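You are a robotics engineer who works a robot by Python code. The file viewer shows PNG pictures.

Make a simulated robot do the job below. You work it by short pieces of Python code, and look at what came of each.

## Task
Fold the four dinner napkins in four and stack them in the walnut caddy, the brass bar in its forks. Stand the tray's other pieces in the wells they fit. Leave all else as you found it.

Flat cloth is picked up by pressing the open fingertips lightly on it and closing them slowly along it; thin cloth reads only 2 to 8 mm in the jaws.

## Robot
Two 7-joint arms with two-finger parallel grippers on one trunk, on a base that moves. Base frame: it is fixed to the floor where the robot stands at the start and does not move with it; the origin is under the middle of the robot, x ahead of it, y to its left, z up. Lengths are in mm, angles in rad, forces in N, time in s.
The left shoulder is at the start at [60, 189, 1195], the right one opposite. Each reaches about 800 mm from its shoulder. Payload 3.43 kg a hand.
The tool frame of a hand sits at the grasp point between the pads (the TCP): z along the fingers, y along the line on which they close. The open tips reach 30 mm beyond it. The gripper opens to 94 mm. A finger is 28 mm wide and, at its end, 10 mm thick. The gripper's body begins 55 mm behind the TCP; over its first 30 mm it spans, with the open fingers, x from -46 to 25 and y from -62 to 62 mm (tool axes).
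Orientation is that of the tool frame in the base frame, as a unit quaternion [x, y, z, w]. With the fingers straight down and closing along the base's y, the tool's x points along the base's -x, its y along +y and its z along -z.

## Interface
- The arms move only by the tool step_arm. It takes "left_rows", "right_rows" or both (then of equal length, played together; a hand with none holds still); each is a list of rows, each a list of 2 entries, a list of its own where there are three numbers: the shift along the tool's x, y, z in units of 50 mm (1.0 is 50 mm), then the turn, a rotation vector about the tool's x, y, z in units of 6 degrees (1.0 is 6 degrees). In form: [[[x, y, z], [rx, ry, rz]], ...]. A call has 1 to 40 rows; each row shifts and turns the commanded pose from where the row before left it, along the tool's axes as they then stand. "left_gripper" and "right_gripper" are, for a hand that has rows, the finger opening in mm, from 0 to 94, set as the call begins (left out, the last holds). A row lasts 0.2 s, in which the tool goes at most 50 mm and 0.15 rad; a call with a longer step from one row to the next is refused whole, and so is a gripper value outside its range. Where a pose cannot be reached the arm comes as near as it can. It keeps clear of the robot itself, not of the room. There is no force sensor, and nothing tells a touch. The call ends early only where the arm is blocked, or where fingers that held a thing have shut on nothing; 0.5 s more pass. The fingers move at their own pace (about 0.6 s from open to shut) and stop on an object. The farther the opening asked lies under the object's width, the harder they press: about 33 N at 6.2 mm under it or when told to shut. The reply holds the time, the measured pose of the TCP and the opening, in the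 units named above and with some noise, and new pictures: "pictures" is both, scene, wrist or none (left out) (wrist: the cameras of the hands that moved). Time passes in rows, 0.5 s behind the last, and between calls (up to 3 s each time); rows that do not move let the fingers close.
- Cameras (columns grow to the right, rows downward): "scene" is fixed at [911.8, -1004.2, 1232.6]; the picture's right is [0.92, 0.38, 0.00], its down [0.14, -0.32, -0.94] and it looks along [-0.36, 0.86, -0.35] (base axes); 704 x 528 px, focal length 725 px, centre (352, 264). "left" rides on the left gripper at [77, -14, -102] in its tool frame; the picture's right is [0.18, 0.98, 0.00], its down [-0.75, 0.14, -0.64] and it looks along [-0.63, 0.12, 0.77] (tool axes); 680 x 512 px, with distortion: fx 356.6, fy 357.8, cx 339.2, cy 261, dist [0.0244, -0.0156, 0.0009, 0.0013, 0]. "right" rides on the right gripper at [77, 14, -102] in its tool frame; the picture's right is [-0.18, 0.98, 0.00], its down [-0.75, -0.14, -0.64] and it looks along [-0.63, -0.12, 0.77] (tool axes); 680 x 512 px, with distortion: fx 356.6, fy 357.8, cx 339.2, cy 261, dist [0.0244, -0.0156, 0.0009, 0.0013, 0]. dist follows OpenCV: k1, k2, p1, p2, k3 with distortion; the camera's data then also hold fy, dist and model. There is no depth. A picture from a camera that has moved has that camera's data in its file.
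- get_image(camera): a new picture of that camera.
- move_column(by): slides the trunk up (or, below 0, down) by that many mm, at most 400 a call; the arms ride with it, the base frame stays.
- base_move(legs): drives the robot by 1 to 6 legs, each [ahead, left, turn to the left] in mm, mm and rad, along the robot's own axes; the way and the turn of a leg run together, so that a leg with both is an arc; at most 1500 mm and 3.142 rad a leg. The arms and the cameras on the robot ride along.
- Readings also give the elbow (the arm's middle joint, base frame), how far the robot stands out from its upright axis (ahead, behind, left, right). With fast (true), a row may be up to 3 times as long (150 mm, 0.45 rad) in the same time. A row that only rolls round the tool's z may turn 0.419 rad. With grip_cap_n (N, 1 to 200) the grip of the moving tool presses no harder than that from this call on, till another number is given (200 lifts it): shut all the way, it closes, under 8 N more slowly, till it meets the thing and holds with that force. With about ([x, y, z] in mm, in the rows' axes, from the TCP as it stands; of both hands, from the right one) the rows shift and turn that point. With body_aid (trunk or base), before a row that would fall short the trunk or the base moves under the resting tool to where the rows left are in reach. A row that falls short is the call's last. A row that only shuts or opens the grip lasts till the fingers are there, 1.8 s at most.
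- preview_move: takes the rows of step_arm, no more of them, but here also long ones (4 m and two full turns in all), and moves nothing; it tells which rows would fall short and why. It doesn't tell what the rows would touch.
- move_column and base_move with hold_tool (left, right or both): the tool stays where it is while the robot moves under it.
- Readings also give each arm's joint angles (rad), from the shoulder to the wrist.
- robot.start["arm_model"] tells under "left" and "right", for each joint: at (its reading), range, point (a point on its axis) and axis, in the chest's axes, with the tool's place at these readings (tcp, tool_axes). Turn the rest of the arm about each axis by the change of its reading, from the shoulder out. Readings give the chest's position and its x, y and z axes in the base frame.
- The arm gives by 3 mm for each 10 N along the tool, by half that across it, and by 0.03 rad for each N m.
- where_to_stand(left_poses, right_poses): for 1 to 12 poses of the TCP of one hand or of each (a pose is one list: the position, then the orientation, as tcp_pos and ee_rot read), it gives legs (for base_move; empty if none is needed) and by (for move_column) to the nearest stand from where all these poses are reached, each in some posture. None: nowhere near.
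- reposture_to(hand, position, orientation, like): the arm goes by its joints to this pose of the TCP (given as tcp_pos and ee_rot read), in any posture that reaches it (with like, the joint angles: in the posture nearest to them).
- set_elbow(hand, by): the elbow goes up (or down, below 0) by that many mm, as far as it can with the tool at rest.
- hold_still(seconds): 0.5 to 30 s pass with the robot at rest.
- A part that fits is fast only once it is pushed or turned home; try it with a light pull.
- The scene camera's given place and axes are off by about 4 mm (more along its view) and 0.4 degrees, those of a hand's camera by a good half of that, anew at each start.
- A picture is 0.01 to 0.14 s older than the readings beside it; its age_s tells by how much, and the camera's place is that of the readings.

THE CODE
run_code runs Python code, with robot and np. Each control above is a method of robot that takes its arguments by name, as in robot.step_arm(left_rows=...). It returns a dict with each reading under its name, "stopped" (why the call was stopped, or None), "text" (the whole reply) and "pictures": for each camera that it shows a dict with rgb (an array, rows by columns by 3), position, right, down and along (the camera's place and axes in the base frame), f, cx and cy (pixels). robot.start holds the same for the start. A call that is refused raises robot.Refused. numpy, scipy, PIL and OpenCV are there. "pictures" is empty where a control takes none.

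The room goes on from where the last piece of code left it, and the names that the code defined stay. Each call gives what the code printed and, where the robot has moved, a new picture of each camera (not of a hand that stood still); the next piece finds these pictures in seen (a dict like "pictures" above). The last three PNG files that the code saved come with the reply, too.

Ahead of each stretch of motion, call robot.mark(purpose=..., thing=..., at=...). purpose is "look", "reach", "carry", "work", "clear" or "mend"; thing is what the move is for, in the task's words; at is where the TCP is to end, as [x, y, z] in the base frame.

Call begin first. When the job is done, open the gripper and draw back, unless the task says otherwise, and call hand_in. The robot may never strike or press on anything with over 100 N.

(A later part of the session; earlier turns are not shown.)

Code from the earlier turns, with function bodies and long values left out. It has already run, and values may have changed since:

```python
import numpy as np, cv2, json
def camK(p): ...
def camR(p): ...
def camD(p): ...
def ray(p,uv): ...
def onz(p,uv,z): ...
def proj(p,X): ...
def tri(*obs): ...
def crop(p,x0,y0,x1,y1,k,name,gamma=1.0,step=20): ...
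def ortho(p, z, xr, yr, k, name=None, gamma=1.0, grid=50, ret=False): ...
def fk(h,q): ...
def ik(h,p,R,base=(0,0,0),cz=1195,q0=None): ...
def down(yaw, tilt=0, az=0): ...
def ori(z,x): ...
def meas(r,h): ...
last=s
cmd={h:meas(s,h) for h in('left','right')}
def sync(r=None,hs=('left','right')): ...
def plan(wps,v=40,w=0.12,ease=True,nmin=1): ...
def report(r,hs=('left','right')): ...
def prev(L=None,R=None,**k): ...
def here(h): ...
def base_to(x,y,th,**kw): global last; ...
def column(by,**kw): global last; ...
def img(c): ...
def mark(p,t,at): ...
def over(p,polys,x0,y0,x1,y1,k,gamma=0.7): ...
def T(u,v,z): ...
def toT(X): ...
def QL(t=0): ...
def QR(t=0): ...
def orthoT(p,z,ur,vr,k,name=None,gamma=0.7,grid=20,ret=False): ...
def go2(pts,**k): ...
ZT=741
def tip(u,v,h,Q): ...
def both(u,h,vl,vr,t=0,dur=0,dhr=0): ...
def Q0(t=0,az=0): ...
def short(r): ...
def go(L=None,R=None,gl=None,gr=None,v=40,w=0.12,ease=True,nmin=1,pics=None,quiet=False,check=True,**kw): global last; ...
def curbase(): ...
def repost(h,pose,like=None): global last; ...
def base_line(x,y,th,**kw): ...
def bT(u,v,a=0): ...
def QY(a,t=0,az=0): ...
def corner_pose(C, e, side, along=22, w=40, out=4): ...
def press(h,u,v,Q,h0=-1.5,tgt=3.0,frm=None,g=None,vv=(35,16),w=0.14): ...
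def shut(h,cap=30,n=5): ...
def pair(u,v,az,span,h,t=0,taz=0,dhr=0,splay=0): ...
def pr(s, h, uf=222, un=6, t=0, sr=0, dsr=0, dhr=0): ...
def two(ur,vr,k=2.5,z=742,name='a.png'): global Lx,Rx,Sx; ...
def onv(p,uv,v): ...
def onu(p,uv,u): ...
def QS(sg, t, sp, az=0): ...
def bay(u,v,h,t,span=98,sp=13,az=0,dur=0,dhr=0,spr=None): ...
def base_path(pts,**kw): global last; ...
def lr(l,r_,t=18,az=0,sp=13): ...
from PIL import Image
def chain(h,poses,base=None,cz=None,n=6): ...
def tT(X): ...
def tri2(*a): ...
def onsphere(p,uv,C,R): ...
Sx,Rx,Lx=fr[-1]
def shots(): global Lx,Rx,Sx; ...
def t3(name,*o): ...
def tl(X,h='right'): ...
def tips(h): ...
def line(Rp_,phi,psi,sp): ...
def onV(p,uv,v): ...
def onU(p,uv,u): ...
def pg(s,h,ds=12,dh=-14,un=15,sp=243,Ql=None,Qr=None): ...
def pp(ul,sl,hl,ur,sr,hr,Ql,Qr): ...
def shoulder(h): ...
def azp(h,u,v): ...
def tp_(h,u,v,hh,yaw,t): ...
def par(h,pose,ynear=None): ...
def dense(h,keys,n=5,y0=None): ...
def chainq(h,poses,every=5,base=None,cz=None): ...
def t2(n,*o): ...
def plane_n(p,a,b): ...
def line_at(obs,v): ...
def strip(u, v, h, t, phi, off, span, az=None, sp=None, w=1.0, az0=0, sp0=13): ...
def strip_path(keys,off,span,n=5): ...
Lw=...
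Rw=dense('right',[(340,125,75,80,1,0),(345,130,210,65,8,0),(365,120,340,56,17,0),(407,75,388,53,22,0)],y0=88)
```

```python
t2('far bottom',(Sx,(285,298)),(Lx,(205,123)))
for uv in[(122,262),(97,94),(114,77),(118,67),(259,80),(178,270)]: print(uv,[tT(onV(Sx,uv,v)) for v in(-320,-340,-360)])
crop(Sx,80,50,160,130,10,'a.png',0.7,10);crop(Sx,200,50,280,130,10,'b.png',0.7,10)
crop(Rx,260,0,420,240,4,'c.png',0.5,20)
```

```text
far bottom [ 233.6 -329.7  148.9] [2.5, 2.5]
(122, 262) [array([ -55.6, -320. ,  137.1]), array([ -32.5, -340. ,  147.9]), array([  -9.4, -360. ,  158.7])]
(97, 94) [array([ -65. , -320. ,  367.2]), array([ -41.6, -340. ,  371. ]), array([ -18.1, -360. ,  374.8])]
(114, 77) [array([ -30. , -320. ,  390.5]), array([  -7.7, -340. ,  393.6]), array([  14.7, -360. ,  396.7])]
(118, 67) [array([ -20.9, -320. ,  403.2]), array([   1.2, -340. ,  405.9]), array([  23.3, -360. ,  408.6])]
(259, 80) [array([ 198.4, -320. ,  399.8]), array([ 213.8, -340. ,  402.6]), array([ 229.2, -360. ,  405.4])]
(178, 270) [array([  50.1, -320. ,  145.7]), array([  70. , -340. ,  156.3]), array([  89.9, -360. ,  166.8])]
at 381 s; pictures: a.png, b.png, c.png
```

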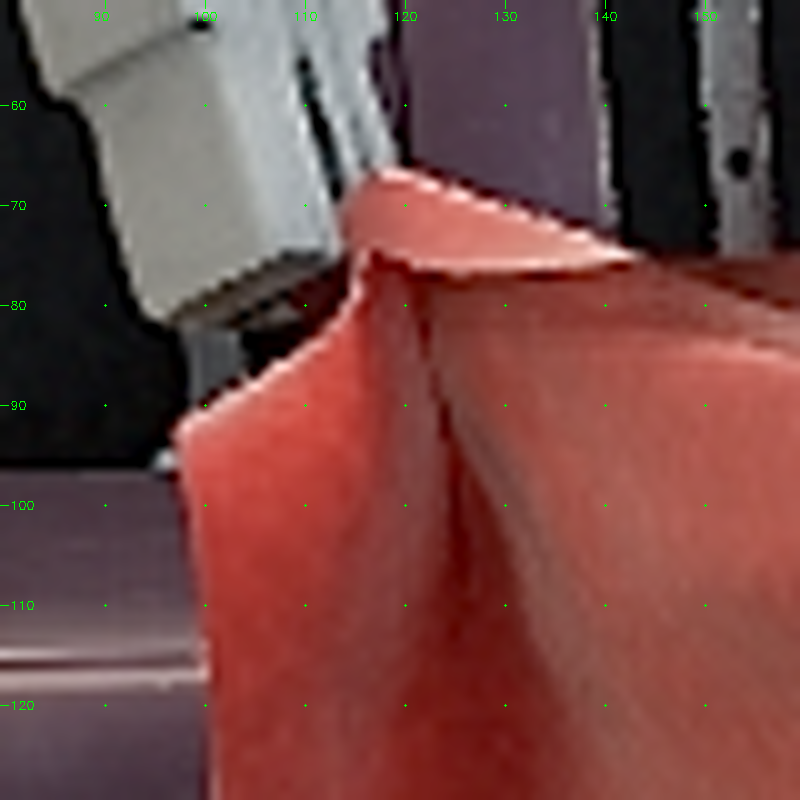

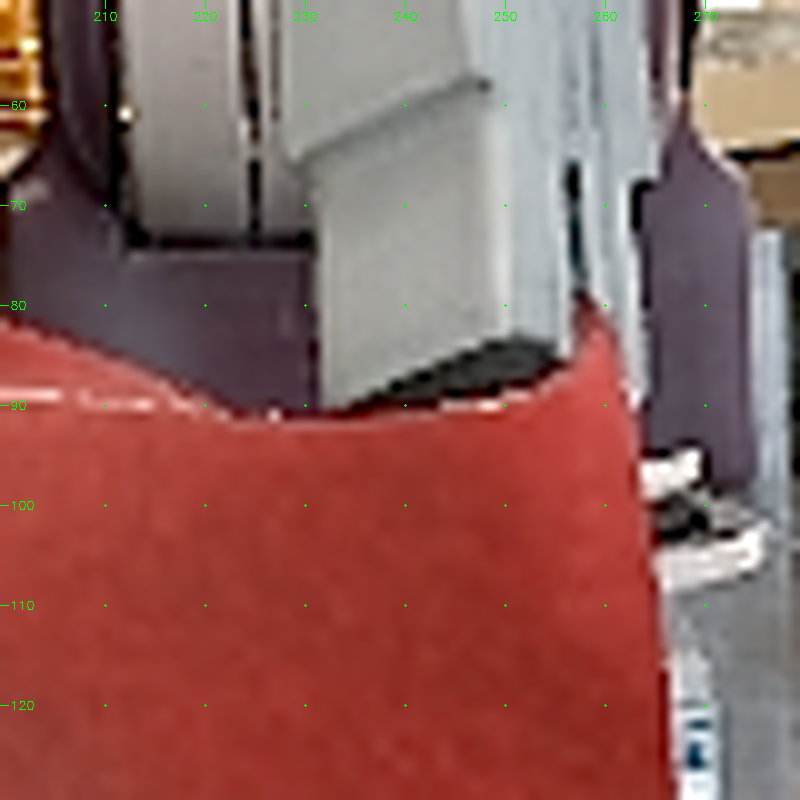

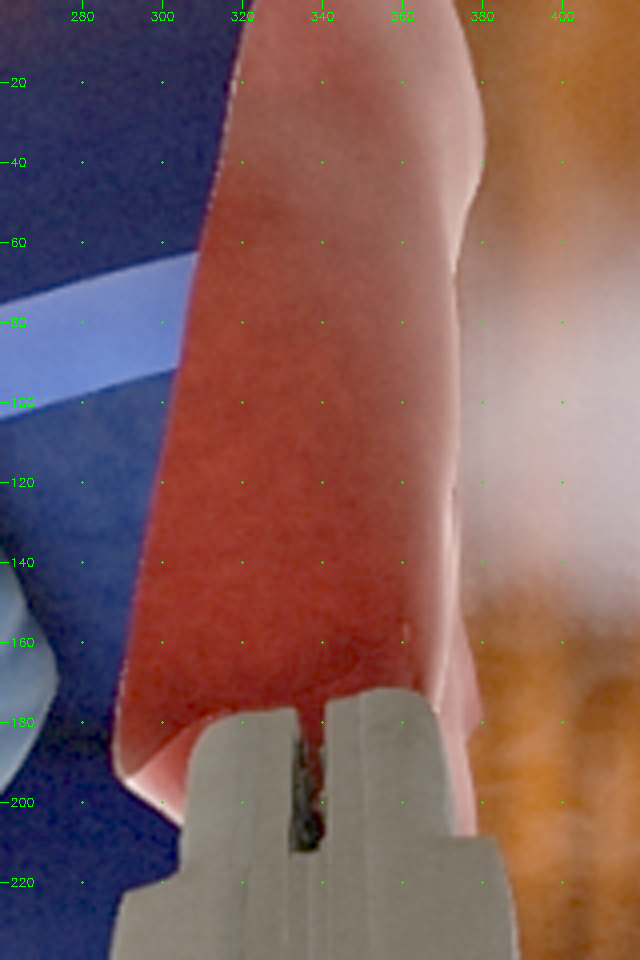

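```python
import inspect, time
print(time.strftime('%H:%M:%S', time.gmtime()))
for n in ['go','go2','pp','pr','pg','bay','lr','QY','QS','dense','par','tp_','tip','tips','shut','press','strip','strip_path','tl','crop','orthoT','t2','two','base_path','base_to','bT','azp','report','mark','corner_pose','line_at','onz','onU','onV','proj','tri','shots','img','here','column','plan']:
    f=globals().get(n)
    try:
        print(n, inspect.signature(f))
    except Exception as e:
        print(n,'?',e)
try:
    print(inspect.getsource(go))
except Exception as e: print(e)
shots()
report()
from PIL import Image
Image.fromarray(Sx['rgb']).resize((1408,1056),Image.LANCZOS).save('s.png')
Image.fromarray(np.hstack([Lx['rgb'],Rx['rgb']])).save('h.png')
```

```text
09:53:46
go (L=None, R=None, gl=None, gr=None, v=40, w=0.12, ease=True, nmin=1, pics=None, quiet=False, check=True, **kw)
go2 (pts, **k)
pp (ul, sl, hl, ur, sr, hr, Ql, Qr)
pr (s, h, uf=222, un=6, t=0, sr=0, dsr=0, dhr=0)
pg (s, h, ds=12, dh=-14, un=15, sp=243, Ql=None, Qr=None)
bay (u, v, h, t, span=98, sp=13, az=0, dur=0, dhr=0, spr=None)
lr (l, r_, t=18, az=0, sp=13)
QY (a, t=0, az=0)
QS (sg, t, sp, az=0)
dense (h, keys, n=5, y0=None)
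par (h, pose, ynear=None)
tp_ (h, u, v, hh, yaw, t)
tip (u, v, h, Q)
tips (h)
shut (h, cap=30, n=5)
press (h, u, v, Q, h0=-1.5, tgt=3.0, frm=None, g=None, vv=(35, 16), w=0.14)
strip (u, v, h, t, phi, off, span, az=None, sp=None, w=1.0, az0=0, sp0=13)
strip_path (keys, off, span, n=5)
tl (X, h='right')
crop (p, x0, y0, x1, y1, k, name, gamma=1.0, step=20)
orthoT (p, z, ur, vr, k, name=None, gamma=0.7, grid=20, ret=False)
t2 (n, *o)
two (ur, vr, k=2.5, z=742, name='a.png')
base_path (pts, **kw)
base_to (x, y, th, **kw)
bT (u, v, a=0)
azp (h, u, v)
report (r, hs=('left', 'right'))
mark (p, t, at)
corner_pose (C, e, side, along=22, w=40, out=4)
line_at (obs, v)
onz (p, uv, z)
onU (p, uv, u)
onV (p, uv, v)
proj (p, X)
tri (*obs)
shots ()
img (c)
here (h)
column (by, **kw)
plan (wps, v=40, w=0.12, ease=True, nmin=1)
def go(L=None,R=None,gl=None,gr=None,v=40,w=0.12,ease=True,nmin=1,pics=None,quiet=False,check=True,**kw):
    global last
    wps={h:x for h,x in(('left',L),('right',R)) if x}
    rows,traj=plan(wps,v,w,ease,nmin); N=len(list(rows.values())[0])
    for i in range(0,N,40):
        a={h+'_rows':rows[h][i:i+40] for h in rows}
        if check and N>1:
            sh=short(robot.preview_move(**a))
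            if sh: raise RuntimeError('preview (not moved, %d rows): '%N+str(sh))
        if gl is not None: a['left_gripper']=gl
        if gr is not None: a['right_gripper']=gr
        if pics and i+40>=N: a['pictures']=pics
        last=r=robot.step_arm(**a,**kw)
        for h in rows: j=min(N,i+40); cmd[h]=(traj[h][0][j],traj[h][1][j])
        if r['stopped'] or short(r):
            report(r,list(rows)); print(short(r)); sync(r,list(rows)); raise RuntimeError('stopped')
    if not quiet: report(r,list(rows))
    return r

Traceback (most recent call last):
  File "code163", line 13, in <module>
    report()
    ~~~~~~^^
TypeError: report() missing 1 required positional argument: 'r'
at 381 s; pictures: none, as the robot has not moved
```

```python
from PIL import Image
Image.fromarray(Sx['rgb']).resize((1408,1056),Image.LANCZOS).save('s.png')
Image.fromarray(np.hstack([Lx['rgb'],Rx['rgb']])).save('h.png')
report(last)
```

```text
left pos [ 492.4 -287.  1153.9] err [0. 0. 0.] aerr 0.000 grip 1.5 q [-0.075, 0.014, 0.483, 1.639, -0.009, 0.379, -2.269]
right pos [ 264.1 -267.8 1156.2] err [0. 0. 0.] aerr 0.000 grip 1.9 q [-0.496, -0.258, 0.529, 1.822, -0.002, 0.663, -0.293]
at 381 s; pictures: s.png, h.png
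```

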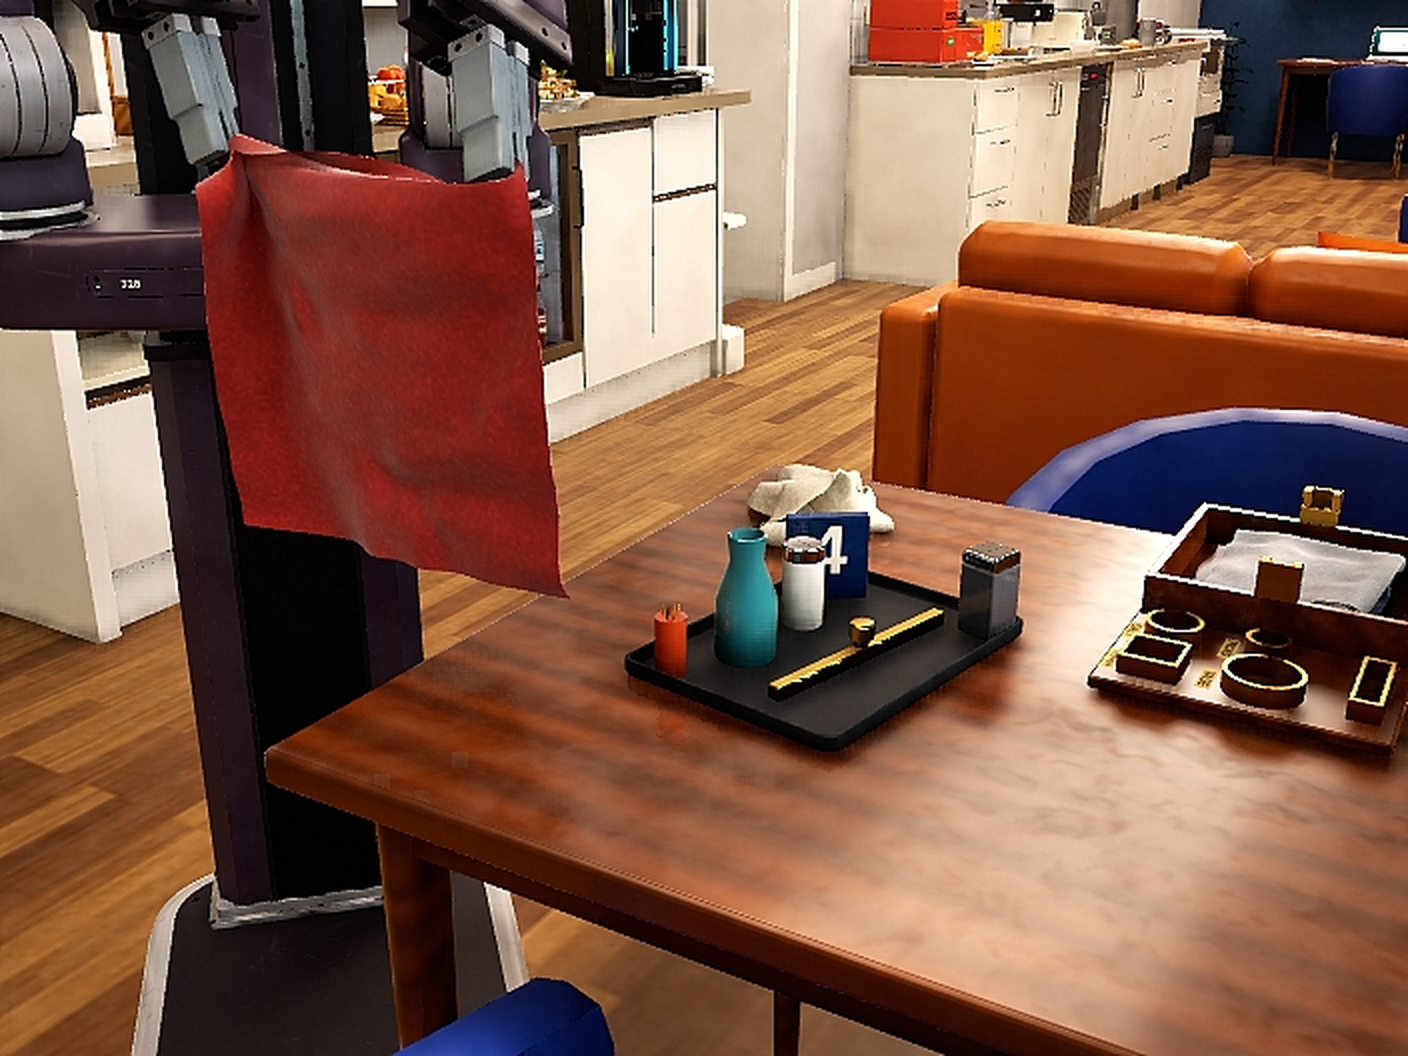

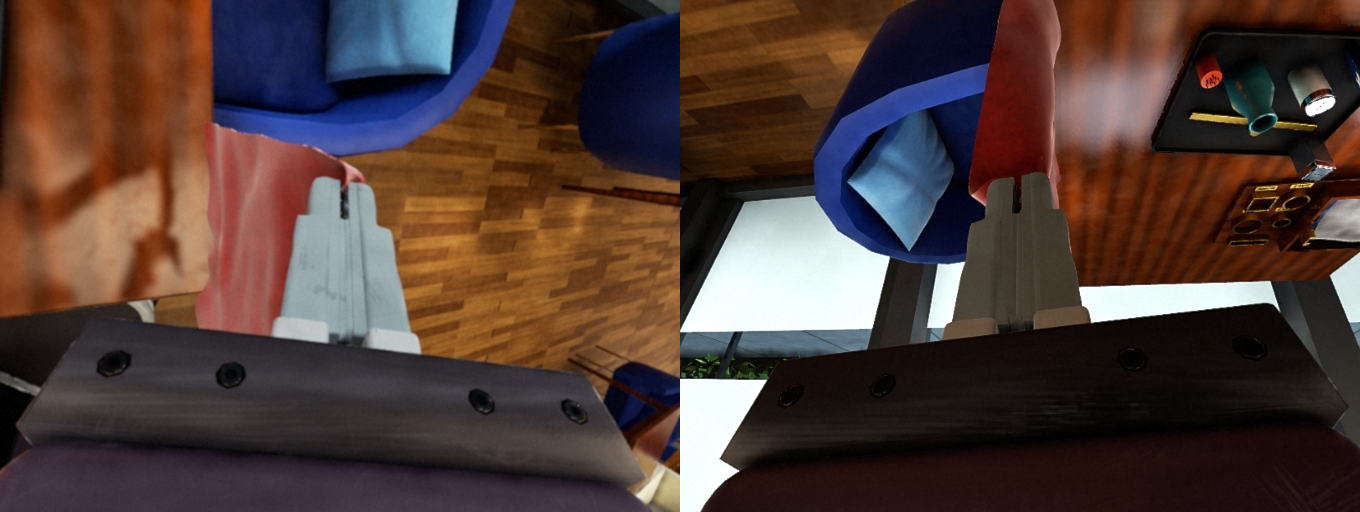

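```python
import linecache
ks=[k for k in linecache.cache if k.startswith('code')]
print(len(ks), ks[:3], ks[-3:])
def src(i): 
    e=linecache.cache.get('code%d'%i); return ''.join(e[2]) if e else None
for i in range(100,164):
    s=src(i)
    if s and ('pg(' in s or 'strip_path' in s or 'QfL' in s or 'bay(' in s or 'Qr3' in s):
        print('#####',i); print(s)
```

```text
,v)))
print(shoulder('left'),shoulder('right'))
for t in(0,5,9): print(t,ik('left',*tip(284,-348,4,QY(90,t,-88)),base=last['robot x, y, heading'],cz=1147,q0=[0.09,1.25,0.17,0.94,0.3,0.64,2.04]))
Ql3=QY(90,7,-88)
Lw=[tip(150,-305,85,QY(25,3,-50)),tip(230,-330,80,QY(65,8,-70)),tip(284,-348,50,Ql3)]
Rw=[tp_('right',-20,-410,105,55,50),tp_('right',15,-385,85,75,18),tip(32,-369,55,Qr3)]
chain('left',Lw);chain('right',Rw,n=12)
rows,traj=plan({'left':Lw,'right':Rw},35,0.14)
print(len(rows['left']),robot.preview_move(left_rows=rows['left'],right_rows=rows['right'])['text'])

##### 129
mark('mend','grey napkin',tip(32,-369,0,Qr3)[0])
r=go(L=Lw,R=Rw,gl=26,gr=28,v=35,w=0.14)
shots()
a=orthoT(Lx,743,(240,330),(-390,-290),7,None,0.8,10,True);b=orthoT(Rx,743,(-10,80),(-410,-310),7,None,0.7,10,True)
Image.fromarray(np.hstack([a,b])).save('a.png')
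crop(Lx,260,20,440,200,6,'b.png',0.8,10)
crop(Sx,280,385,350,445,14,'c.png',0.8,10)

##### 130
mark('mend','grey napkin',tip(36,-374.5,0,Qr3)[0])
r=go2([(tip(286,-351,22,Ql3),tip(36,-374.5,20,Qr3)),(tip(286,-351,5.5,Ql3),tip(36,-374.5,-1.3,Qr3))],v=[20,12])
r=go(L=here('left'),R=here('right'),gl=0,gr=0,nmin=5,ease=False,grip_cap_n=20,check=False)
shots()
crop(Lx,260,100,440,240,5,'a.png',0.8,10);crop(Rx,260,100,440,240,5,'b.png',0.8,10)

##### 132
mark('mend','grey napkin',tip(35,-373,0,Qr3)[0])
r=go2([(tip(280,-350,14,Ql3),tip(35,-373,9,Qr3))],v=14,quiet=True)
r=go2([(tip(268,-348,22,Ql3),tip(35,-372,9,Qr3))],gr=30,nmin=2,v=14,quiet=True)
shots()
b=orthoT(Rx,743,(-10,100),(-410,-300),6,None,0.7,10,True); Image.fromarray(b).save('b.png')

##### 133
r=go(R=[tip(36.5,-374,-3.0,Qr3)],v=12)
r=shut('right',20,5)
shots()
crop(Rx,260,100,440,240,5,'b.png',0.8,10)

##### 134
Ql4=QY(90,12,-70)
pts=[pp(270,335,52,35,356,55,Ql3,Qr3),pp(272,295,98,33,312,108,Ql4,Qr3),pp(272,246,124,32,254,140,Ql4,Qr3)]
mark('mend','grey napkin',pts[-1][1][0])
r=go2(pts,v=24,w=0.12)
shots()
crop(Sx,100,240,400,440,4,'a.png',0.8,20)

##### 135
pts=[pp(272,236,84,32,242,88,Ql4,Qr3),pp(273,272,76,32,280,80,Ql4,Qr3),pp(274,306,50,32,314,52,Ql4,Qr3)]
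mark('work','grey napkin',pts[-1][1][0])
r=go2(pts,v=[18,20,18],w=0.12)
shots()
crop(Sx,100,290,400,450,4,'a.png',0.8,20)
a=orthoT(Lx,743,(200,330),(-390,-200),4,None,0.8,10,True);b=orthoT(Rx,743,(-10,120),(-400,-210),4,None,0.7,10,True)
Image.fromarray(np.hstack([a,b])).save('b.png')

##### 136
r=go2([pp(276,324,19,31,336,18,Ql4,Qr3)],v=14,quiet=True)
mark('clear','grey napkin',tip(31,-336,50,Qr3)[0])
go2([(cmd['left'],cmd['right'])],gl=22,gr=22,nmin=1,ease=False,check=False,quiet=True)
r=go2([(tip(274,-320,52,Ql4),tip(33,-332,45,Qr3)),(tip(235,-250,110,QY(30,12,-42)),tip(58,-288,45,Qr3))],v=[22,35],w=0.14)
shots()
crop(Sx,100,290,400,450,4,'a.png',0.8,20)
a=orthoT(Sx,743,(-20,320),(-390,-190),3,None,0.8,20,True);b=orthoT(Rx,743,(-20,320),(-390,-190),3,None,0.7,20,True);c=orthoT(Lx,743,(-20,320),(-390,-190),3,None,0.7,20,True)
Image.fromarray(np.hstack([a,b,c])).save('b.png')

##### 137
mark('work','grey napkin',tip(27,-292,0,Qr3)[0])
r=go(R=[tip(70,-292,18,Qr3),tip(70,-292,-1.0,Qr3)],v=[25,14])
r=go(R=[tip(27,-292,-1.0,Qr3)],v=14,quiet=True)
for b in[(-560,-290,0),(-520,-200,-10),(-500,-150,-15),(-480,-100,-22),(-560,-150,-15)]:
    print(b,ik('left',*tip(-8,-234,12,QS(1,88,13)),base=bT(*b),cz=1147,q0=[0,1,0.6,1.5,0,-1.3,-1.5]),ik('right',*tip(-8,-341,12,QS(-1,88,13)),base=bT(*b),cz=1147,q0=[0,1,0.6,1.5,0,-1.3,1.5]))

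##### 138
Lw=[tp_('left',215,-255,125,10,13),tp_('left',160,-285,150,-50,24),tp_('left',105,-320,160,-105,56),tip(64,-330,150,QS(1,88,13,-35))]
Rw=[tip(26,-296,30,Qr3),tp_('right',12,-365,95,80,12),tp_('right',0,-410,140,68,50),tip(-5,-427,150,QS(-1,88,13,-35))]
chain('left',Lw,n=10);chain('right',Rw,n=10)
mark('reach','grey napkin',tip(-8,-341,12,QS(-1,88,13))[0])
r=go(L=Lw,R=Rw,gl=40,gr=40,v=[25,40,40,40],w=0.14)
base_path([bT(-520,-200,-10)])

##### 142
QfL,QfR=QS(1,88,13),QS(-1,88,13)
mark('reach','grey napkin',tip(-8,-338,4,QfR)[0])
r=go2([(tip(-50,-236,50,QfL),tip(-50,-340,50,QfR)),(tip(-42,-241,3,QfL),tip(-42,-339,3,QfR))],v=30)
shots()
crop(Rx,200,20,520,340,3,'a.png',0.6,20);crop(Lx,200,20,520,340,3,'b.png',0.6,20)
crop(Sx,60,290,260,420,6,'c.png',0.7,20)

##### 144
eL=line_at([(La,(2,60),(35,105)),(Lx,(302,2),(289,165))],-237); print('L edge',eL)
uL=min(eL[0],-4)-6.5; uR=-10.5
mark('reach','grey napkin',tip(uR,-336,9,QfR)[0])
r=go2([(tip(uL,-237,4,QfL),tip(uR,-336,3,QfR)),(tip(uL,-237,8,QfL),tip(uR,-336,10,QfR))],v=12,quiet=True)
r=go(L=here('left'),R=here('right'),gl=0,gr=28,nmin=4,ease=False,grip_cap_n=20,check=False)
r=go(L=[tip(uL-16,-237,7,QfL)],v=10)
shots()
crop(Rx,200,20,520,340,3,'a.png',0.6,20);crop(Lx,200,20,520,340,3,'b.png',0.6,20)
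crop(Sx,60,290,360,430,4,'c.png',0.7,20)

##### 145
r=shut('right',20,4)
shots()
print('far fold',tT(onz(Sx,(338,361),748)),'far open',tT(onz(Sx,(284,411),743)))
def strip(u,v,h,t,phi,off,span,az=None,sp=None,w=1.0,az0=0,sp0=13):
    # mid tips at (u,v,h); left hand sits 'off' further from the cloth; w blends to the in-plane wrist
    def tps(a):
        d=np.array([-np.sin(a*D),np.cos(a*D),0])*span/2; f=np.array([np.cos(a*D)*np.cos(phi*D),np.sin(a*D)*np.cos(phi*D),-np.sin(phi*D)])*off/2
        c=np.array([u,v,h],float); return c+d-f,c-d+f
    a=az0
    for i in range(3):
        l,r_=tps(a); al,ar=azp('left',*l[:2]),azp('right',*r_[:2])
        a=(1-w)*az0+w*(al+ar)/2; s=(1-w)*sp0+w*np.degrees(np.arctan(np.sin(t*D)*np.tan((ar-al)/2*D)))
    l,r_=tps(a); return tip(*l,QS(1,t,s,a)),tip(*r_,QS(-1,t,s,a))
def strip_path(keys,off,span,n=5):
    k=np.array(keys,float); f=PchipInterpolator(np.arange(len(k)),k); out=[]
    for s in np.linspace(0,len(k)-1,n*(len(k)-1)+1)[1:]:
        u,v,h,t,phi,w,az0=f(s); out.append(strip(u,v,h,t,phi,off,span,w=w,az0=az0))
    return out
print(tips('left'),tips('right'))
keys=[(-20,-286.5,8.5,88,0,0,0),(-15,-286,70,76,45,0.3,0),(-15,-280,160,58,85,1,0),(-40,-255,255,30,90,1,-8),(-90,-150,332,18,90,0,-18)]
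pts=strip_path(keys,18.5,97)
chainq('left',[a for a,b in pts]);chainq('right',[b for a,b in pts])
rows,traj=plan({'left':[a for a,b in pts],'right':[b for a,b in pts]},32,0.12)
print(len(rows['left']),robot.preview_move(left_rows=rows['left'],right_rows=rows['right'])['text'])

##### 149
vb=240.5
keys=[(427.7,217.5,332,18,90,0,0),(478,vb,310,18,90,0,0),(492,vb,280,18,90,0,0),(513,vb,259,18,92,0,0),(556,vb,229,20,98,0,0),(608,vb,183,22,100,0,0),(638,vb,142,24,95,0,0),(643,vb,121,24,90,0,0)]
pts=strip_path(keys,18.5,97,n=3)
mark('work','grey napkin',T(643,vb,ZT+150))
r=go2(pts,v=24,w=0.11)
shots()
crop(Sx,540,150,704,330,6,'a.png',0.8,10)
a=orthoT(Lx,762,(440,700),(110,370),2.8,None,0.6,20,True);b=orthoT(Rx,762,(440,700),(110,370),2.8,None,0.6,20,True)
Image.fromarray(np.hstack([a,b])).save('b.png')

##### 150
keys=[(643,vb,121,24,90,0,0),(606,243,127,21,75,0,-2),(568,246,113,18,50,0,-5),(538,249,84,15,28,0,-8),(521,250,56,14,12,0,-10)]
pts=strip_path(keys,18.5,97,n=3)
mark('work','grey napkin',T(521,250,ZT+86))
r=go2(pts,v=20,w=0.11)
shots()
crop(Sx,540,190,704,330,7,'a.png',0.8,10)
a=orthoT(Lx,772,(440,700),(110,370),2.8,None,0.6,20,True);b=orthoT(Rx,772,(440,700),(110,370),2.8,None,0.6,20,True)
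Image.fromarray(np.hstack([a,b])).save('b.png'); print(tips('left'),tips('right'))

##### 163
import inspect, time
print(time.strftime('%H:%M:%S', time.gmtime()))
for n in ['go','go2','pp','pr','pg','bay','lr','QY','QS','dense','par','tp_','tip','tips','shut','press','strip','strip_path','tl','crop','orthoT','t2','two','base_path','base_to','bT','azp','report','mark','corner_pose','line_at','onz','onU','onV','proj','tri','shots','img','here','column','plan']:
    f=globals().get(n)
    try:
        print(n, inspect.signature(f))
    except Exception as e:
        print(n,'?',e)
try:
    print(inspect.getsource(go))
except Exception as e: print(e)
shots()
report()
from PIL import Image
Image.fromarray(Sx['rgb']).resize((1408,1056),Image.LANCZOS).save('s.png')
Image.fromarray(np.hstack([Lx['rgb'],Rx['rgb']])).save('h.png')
at 381 s; pictures: none, as the robot has not moved
```

```python
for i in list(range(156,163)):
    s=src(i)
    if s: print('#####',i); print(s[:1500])
crop(Sx,80,40,300,130,6,'a.png',0.7,10)
crop(Lx,260,100,440,240,6,'b.png',0.8,10);crop(Rx,260,100,440,240,6,'c.png',0.6,10)
print(par('left',cmd['left'],-180),par('right',cmd['right'],0))
```

```text
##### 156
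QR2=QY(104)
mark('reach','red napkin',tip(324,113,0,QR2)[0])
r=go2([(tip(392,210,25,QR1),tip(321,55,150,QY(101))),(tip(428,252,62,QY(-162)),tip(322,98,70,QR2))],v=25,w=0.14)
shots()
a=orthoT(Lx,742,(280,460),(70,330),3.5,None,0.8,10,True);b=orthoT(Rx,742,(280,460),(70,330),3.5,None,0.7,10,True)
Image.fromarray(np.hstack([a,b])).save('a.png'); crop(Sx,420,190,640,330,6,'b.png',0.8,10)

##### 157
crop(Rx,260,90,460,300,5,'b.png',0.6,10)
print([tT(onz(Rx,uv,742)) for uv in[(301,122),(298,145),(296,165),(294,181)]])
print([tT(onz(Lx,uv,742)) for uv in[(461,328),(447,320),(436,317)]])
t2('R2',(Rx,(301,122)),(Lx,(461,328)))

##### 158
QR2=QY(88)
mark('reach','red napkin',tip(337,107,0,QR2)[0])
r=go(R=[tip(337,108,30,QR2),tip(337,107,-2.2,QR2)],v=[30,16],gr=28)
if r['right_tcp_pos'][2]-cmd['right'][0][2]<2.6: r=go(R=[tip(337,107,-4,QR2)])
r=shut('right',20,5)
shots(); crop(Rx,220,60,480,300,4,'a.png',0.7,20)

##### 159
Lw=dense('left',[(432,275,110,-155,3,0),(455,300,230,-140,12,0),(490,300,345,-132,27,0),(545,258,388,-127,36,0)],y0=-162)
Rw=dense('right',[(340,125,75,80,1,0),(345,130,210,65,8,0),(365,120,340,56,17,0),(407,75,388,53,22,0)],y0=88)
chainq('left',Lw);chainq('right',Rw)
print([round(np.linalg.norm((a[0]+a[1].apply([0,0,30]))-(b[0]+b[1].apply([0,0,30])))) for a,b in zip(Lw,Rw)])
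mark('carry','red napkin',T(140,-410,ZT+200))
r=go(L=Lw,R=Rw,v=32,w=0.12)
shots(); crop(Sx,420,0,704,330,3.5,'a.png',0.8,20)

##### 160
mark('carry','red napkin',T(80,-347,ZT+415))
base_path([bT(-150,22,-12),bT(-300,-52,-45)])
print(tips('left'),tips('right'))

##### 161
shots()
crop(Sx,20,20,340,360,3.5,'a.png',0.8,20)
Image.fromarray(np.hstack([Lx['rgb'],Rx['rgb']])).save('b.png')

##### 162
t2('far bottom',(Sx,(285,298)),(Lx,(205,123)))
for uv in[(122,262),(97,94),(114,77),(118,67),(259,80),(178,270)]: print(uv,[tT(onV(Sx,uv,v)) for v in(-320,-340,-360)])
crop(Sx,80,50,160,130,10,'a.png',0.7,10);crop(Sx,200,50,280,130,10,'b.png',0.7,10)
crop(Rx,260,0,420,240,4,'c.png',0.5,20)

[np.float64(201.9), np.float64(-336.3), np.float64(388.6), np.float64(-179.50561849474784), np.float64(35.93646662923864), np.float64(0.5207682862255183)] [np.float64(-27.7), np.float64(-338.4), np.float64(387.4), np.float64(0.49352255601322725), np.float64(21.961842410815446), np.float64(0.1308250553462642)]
at 381 s; pictures: a.png, b.png, c.png
```

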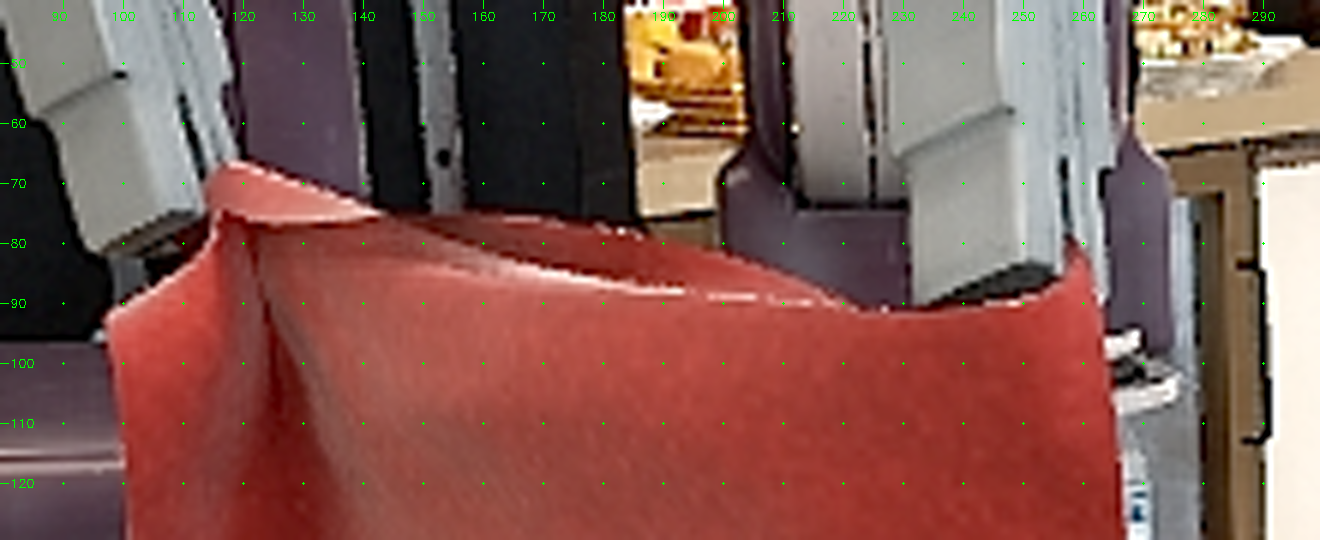

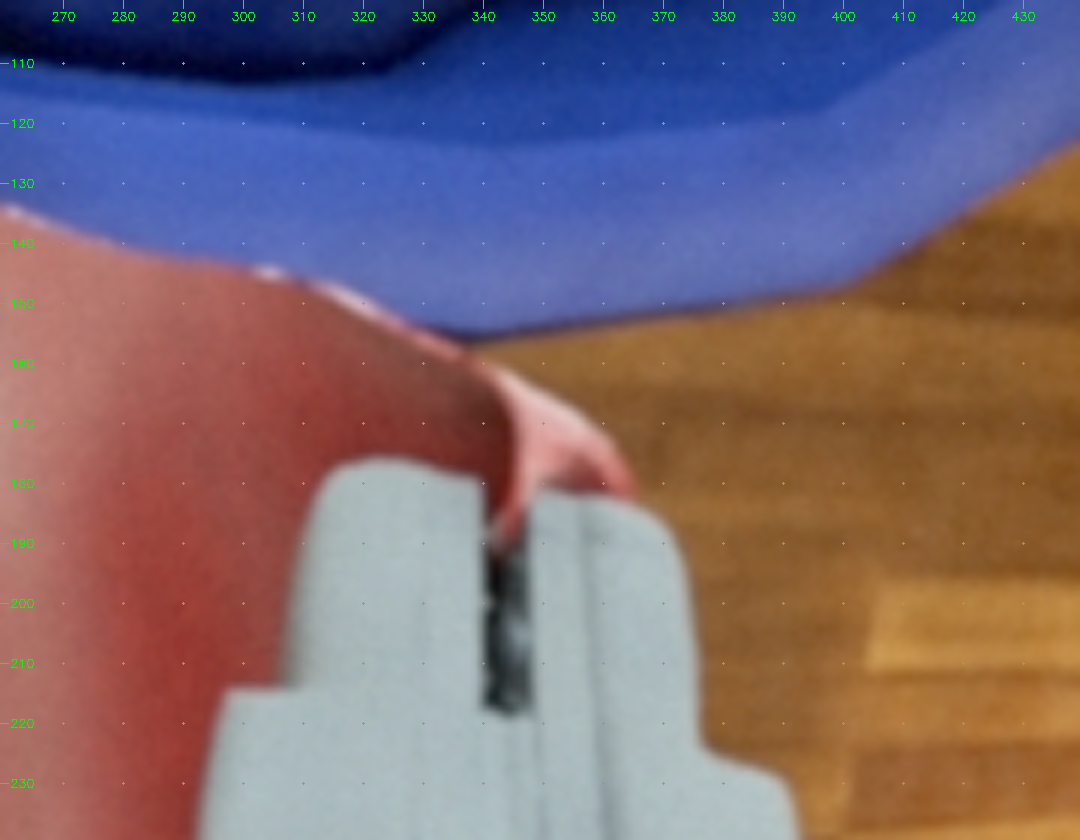

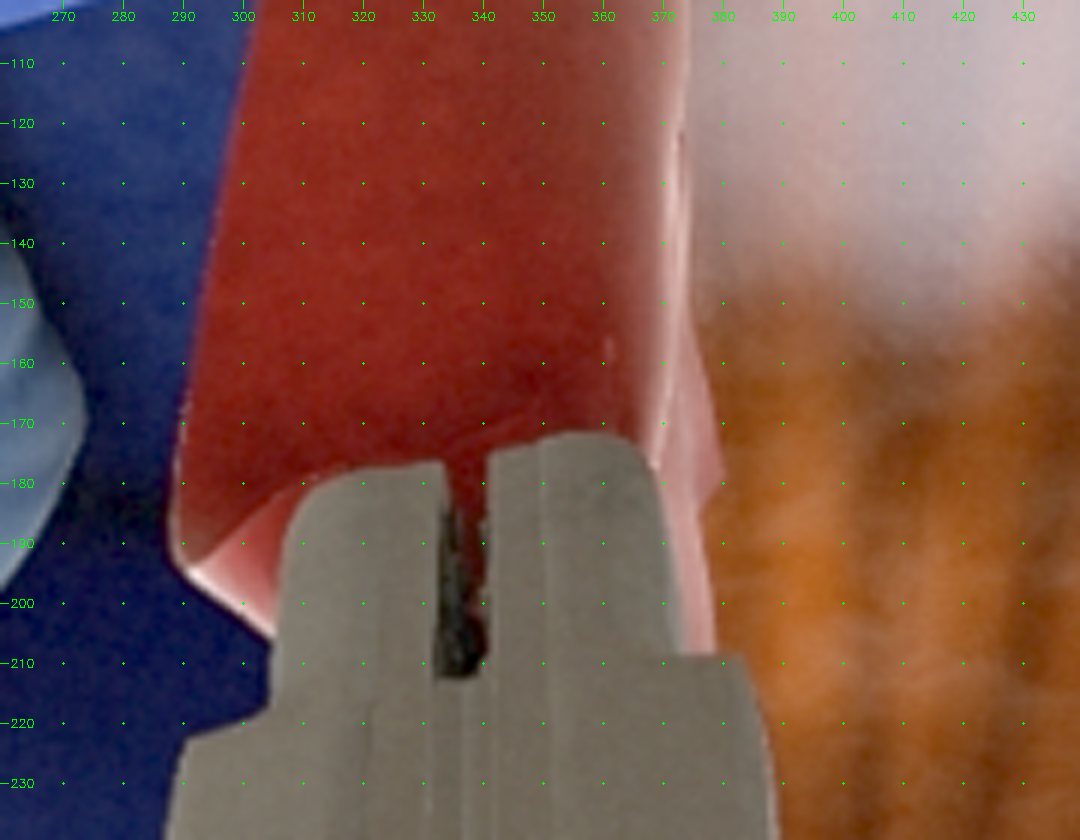

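```python
def pq(ul,sl,hl,tl_,ur,sr,hr,tr_,yl=-180,yr=0): return tp_('left',ul,-sl,hl,yl,tl_),tp_('right',ur,-sr,hr,yr,tr_)
pts=[pq(232,396,310,35,5,402,310,18),pq(246,398,168,24,20,404,168,8),pq(246,326,130,14,20,332,130,4),pq(246,200,114,6,20,206,114,0)]
chainq('left',[a for a,b in pts],1);chainq('right',[b for a,b in pts],1)
mark('work','red napkin',pts[-1][1][0])
r=go2(pts,v=[30,30,28,22],w=0.12)
shots()
crop(Sx,100,240,400,440,4,'a.png',0.8,20)
Image.fromarray(np.hstack([Lx['rgb'],Rx['rgb']])).save('b.png')
```

```text
left 0 0.0 [-0.11, 0.34, 0.49, 1.41, -0.0, 0.29, -2.25]
left 1 0.0 [-0.09, 0.73, 0.47, 1.18, -0.0, 0.33, -2.27]
left 2 0.0 [-0.0, 0.74, 0.5, 1.24, -0.0, 0.42, -2.36]
left 3 0.0 [0.2, 0.62, 0.59, 1.43, -0.0, 0.4, -2.56]
right 0 0.0 [-0.36, 0.04, 0.59, 1.65, 0.0, 0.56, -0.42]
right 1 0.0 [-0.37, 0.44, 0.64, 1.43, 0.0, 0.48, -0.41]
right 2 0.0 [-0.53, 0.51, 0.68, 1.43, 0.0, 0.46, -0.25]
right 3 0.0 [-0.83, 0.56, 0.67, 1.4, 0.0, 0.51, 0.05]
left pos [ 562.6 -169.5  884.4] err [ 0.6  1.2 -0.4] aerr 0.006 grip 1.5 q [0.213, 0.559, 0.667, 1.391, 0.009, 0.417, -2.578]
right pos [ 341.2 -147.4  885.1] err [1.5 0.4 0.1] aerr 0.002 grip 1.9 q [-0.846, 0.579, 0.609, 1.447, -0.002, 0.506, 0.068]
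at 386 s; pictures: scene, right, left, a.png, b.png
```

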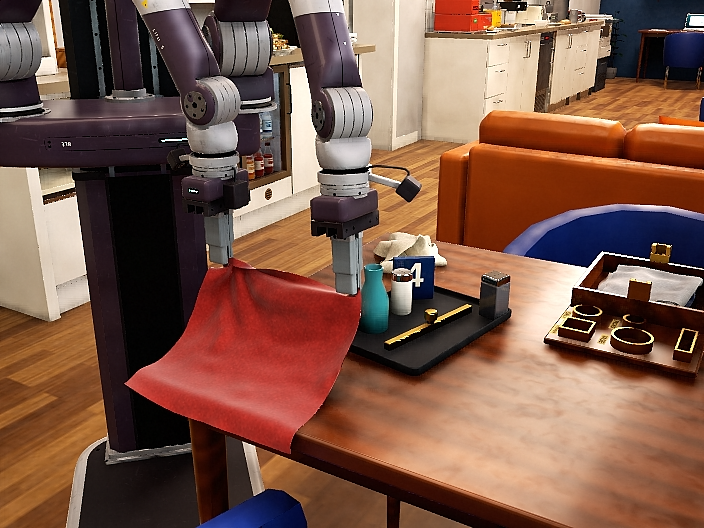

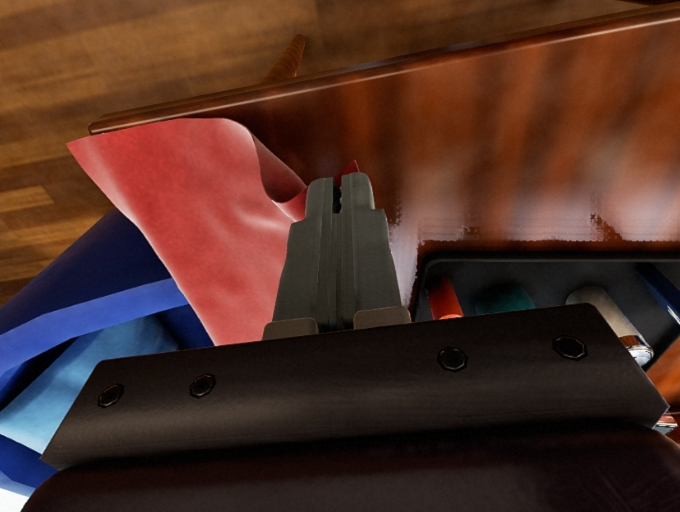

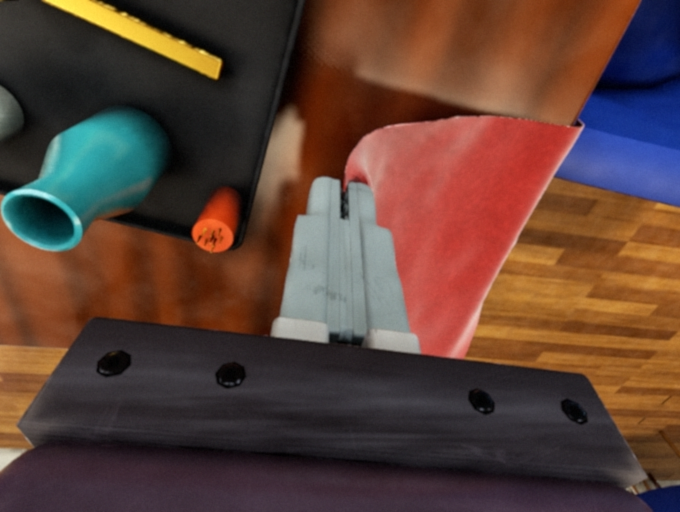

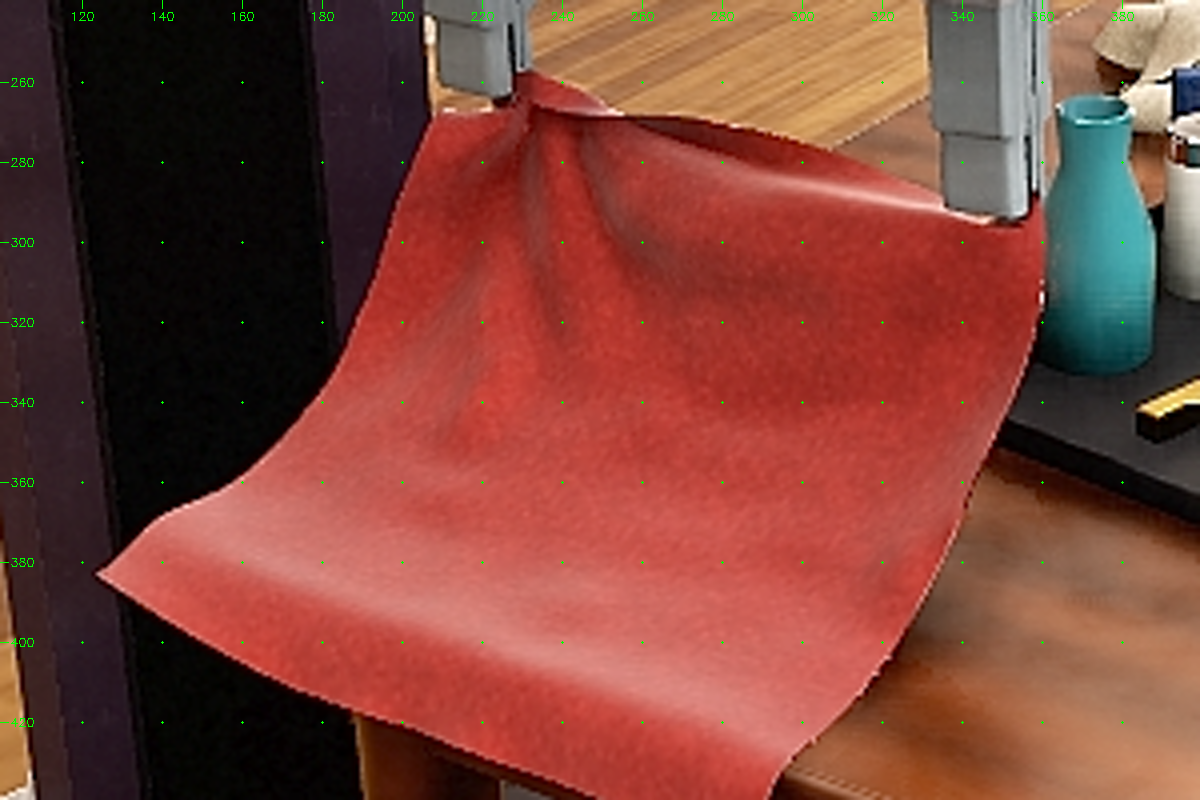

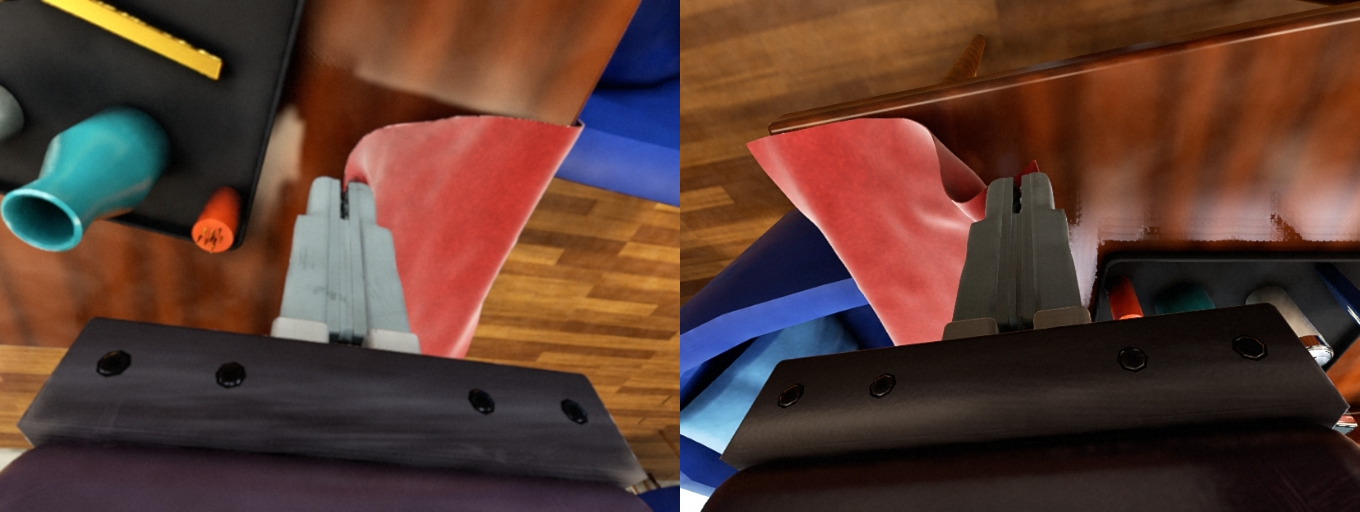

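```python
t2('near bottom',(Sx,(124,383)),(Rx,(66,143)))
t2('far bottom',(Sx,(290,453)),(Lx,(583,125)))
t2('near top',(Sx,(207,267)),(Rx,(303,218)))
t2('near top b',(Sx,(231,256)),(Rx,(356,160)))
for uv in[(100,135),(160,122),(215,118)]: print('R side',tT(onz(Rx,uv,743)))
for uv in[(460,116),(520,118),(570,126)]: print('L side',tT(onz(Lx,uv,743)))
for uv in[(294,428),(320,405),(340,370)]: print('S far side',tT(onz(Sx,uv,743)))
for uv in[(140,369),(160,360)]: print('S near side',tT(onz(Sx,uv,743)))
crop(Rx,200,90,420,260,5,'a.png',0.6,10)
crop(Sx,190,230,380,320,7,'b.png',0.7,10)
```

```text
near bottom [   6.9 -396.8    1.1] [1.6, 1.6]
far bottom [ 274.7 -391.8  -17.3] [0.4, 0.4]
near top [  21.7 -226.8  115.4] [4.4, 4.4]
near top b [  14.5 -188.8  113.2] [12.6, 12.6]
R side [   4.9 -370.8    2. ]
R side [   4.2 -326.2    2. ]
R side [   8.4 -289.     2. ]
L side [ 268.  -286.3    2. ]
L side [ 273.7 -328.7    2. ]
L side [ 274.7 -367.3    2. ]
S far side [ 266.6 -370.3    2. ]
S far side [ 265.5 -311.1    2. ]
S far side [ 240.2 -221.     2. ]
S near side [  -0. -359.    2.]
S near side [   5.  -325.7    2. ]
at 386 s; pictures: a.png, b.png
```

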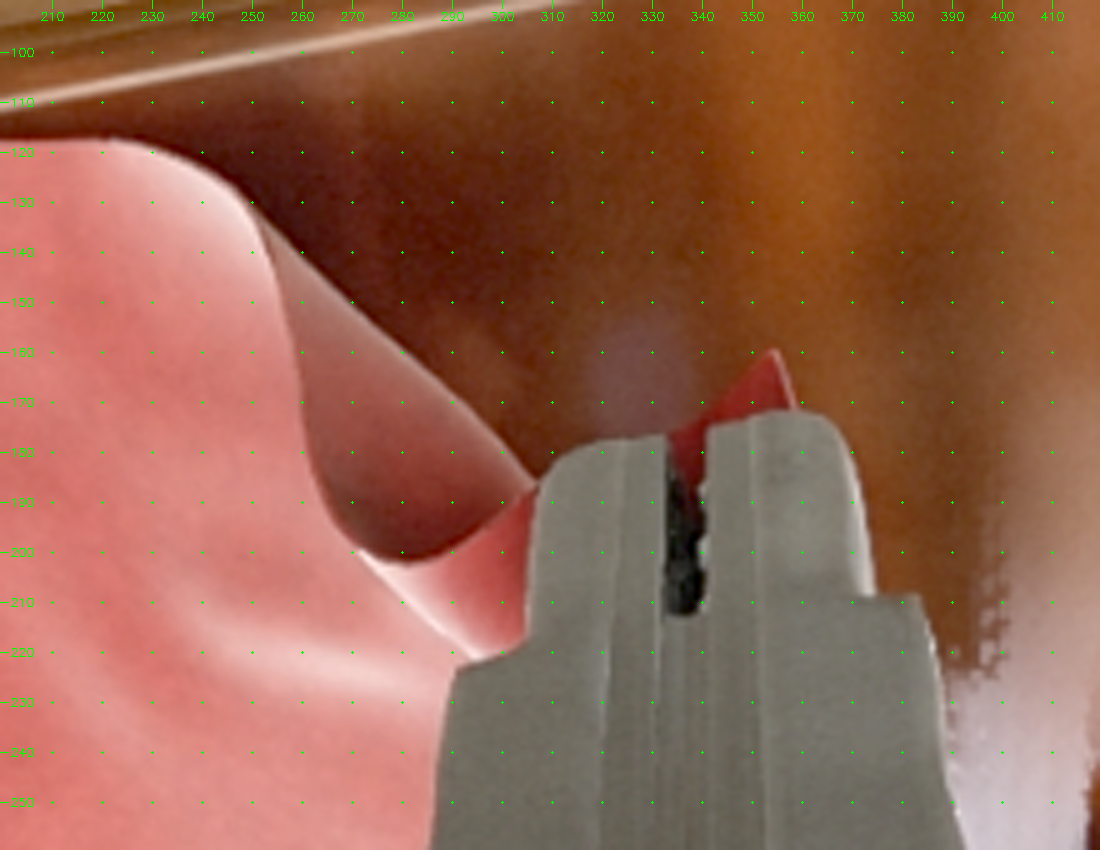

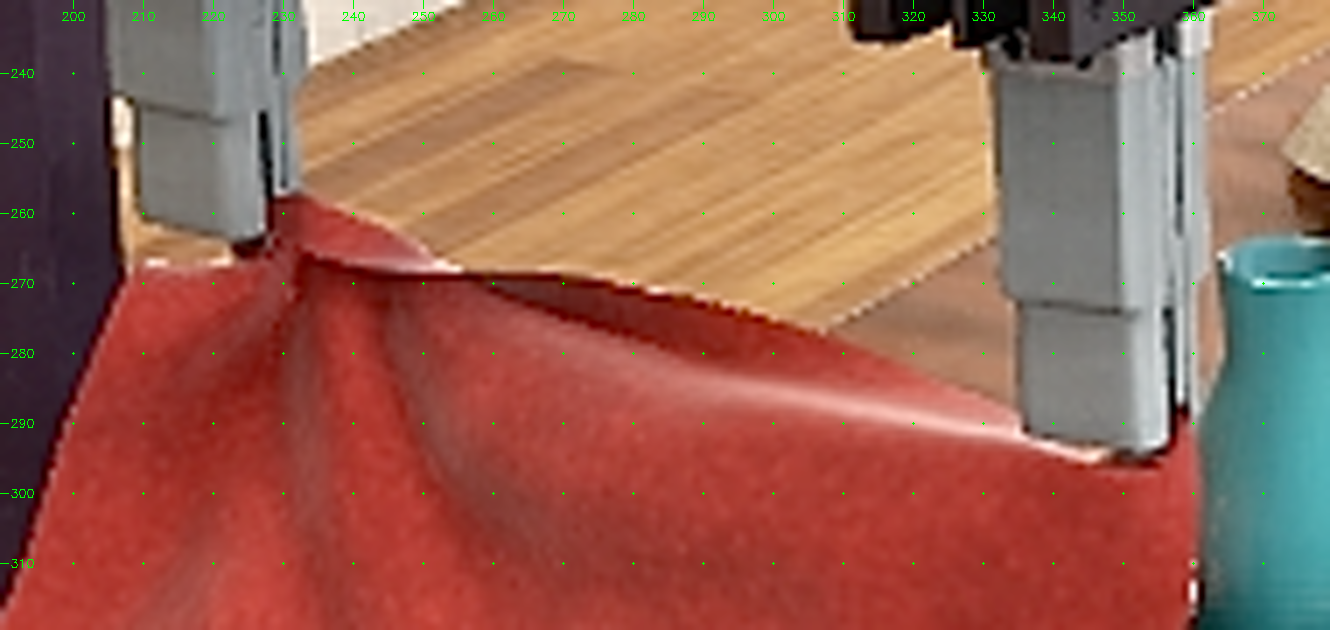

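```python
pts=[pq(250,184,138,7,22,193,138,0),pq(251,196,112,6,22,204,112,0),pq(252,210,92,6,22,218,92,0)]
mark('work','red napkin',pts[-1][1][0])
r=go2(pts,v=[18,18,16],w=0.12)
shots()
crop(Sx,100,240,400,460,4,'a.png',0.8,20)
a=orthoT(Lx,743,(180,330),(-410,-180),4,None,0.8,10,True);b=orthoT(Rx,743,(-30,120),(-410,-180),4,None,0.7,10,True)
Image.fromarray(np.hstack([a,b])).save('b.png')
```

```text
left pos [ 566.9 -181.   862.1] err [ 0.3  0.4 -0.7] aerr 0.005 grip 1.5 q [0.195, 0.648, 0.656, 1.323, -0.01, 0.408, -2.545]
right pos [ 340.9 -160.5  863.2] err [ 0.9 -0.5  0.2] aerr 0.002 grip 1.9 q [-0.815, 0.635, 0.621, 1.415, -0.002, 0.469, 0.037]
at 388 s; pictures: scene, right, left, a.png, b.png
```

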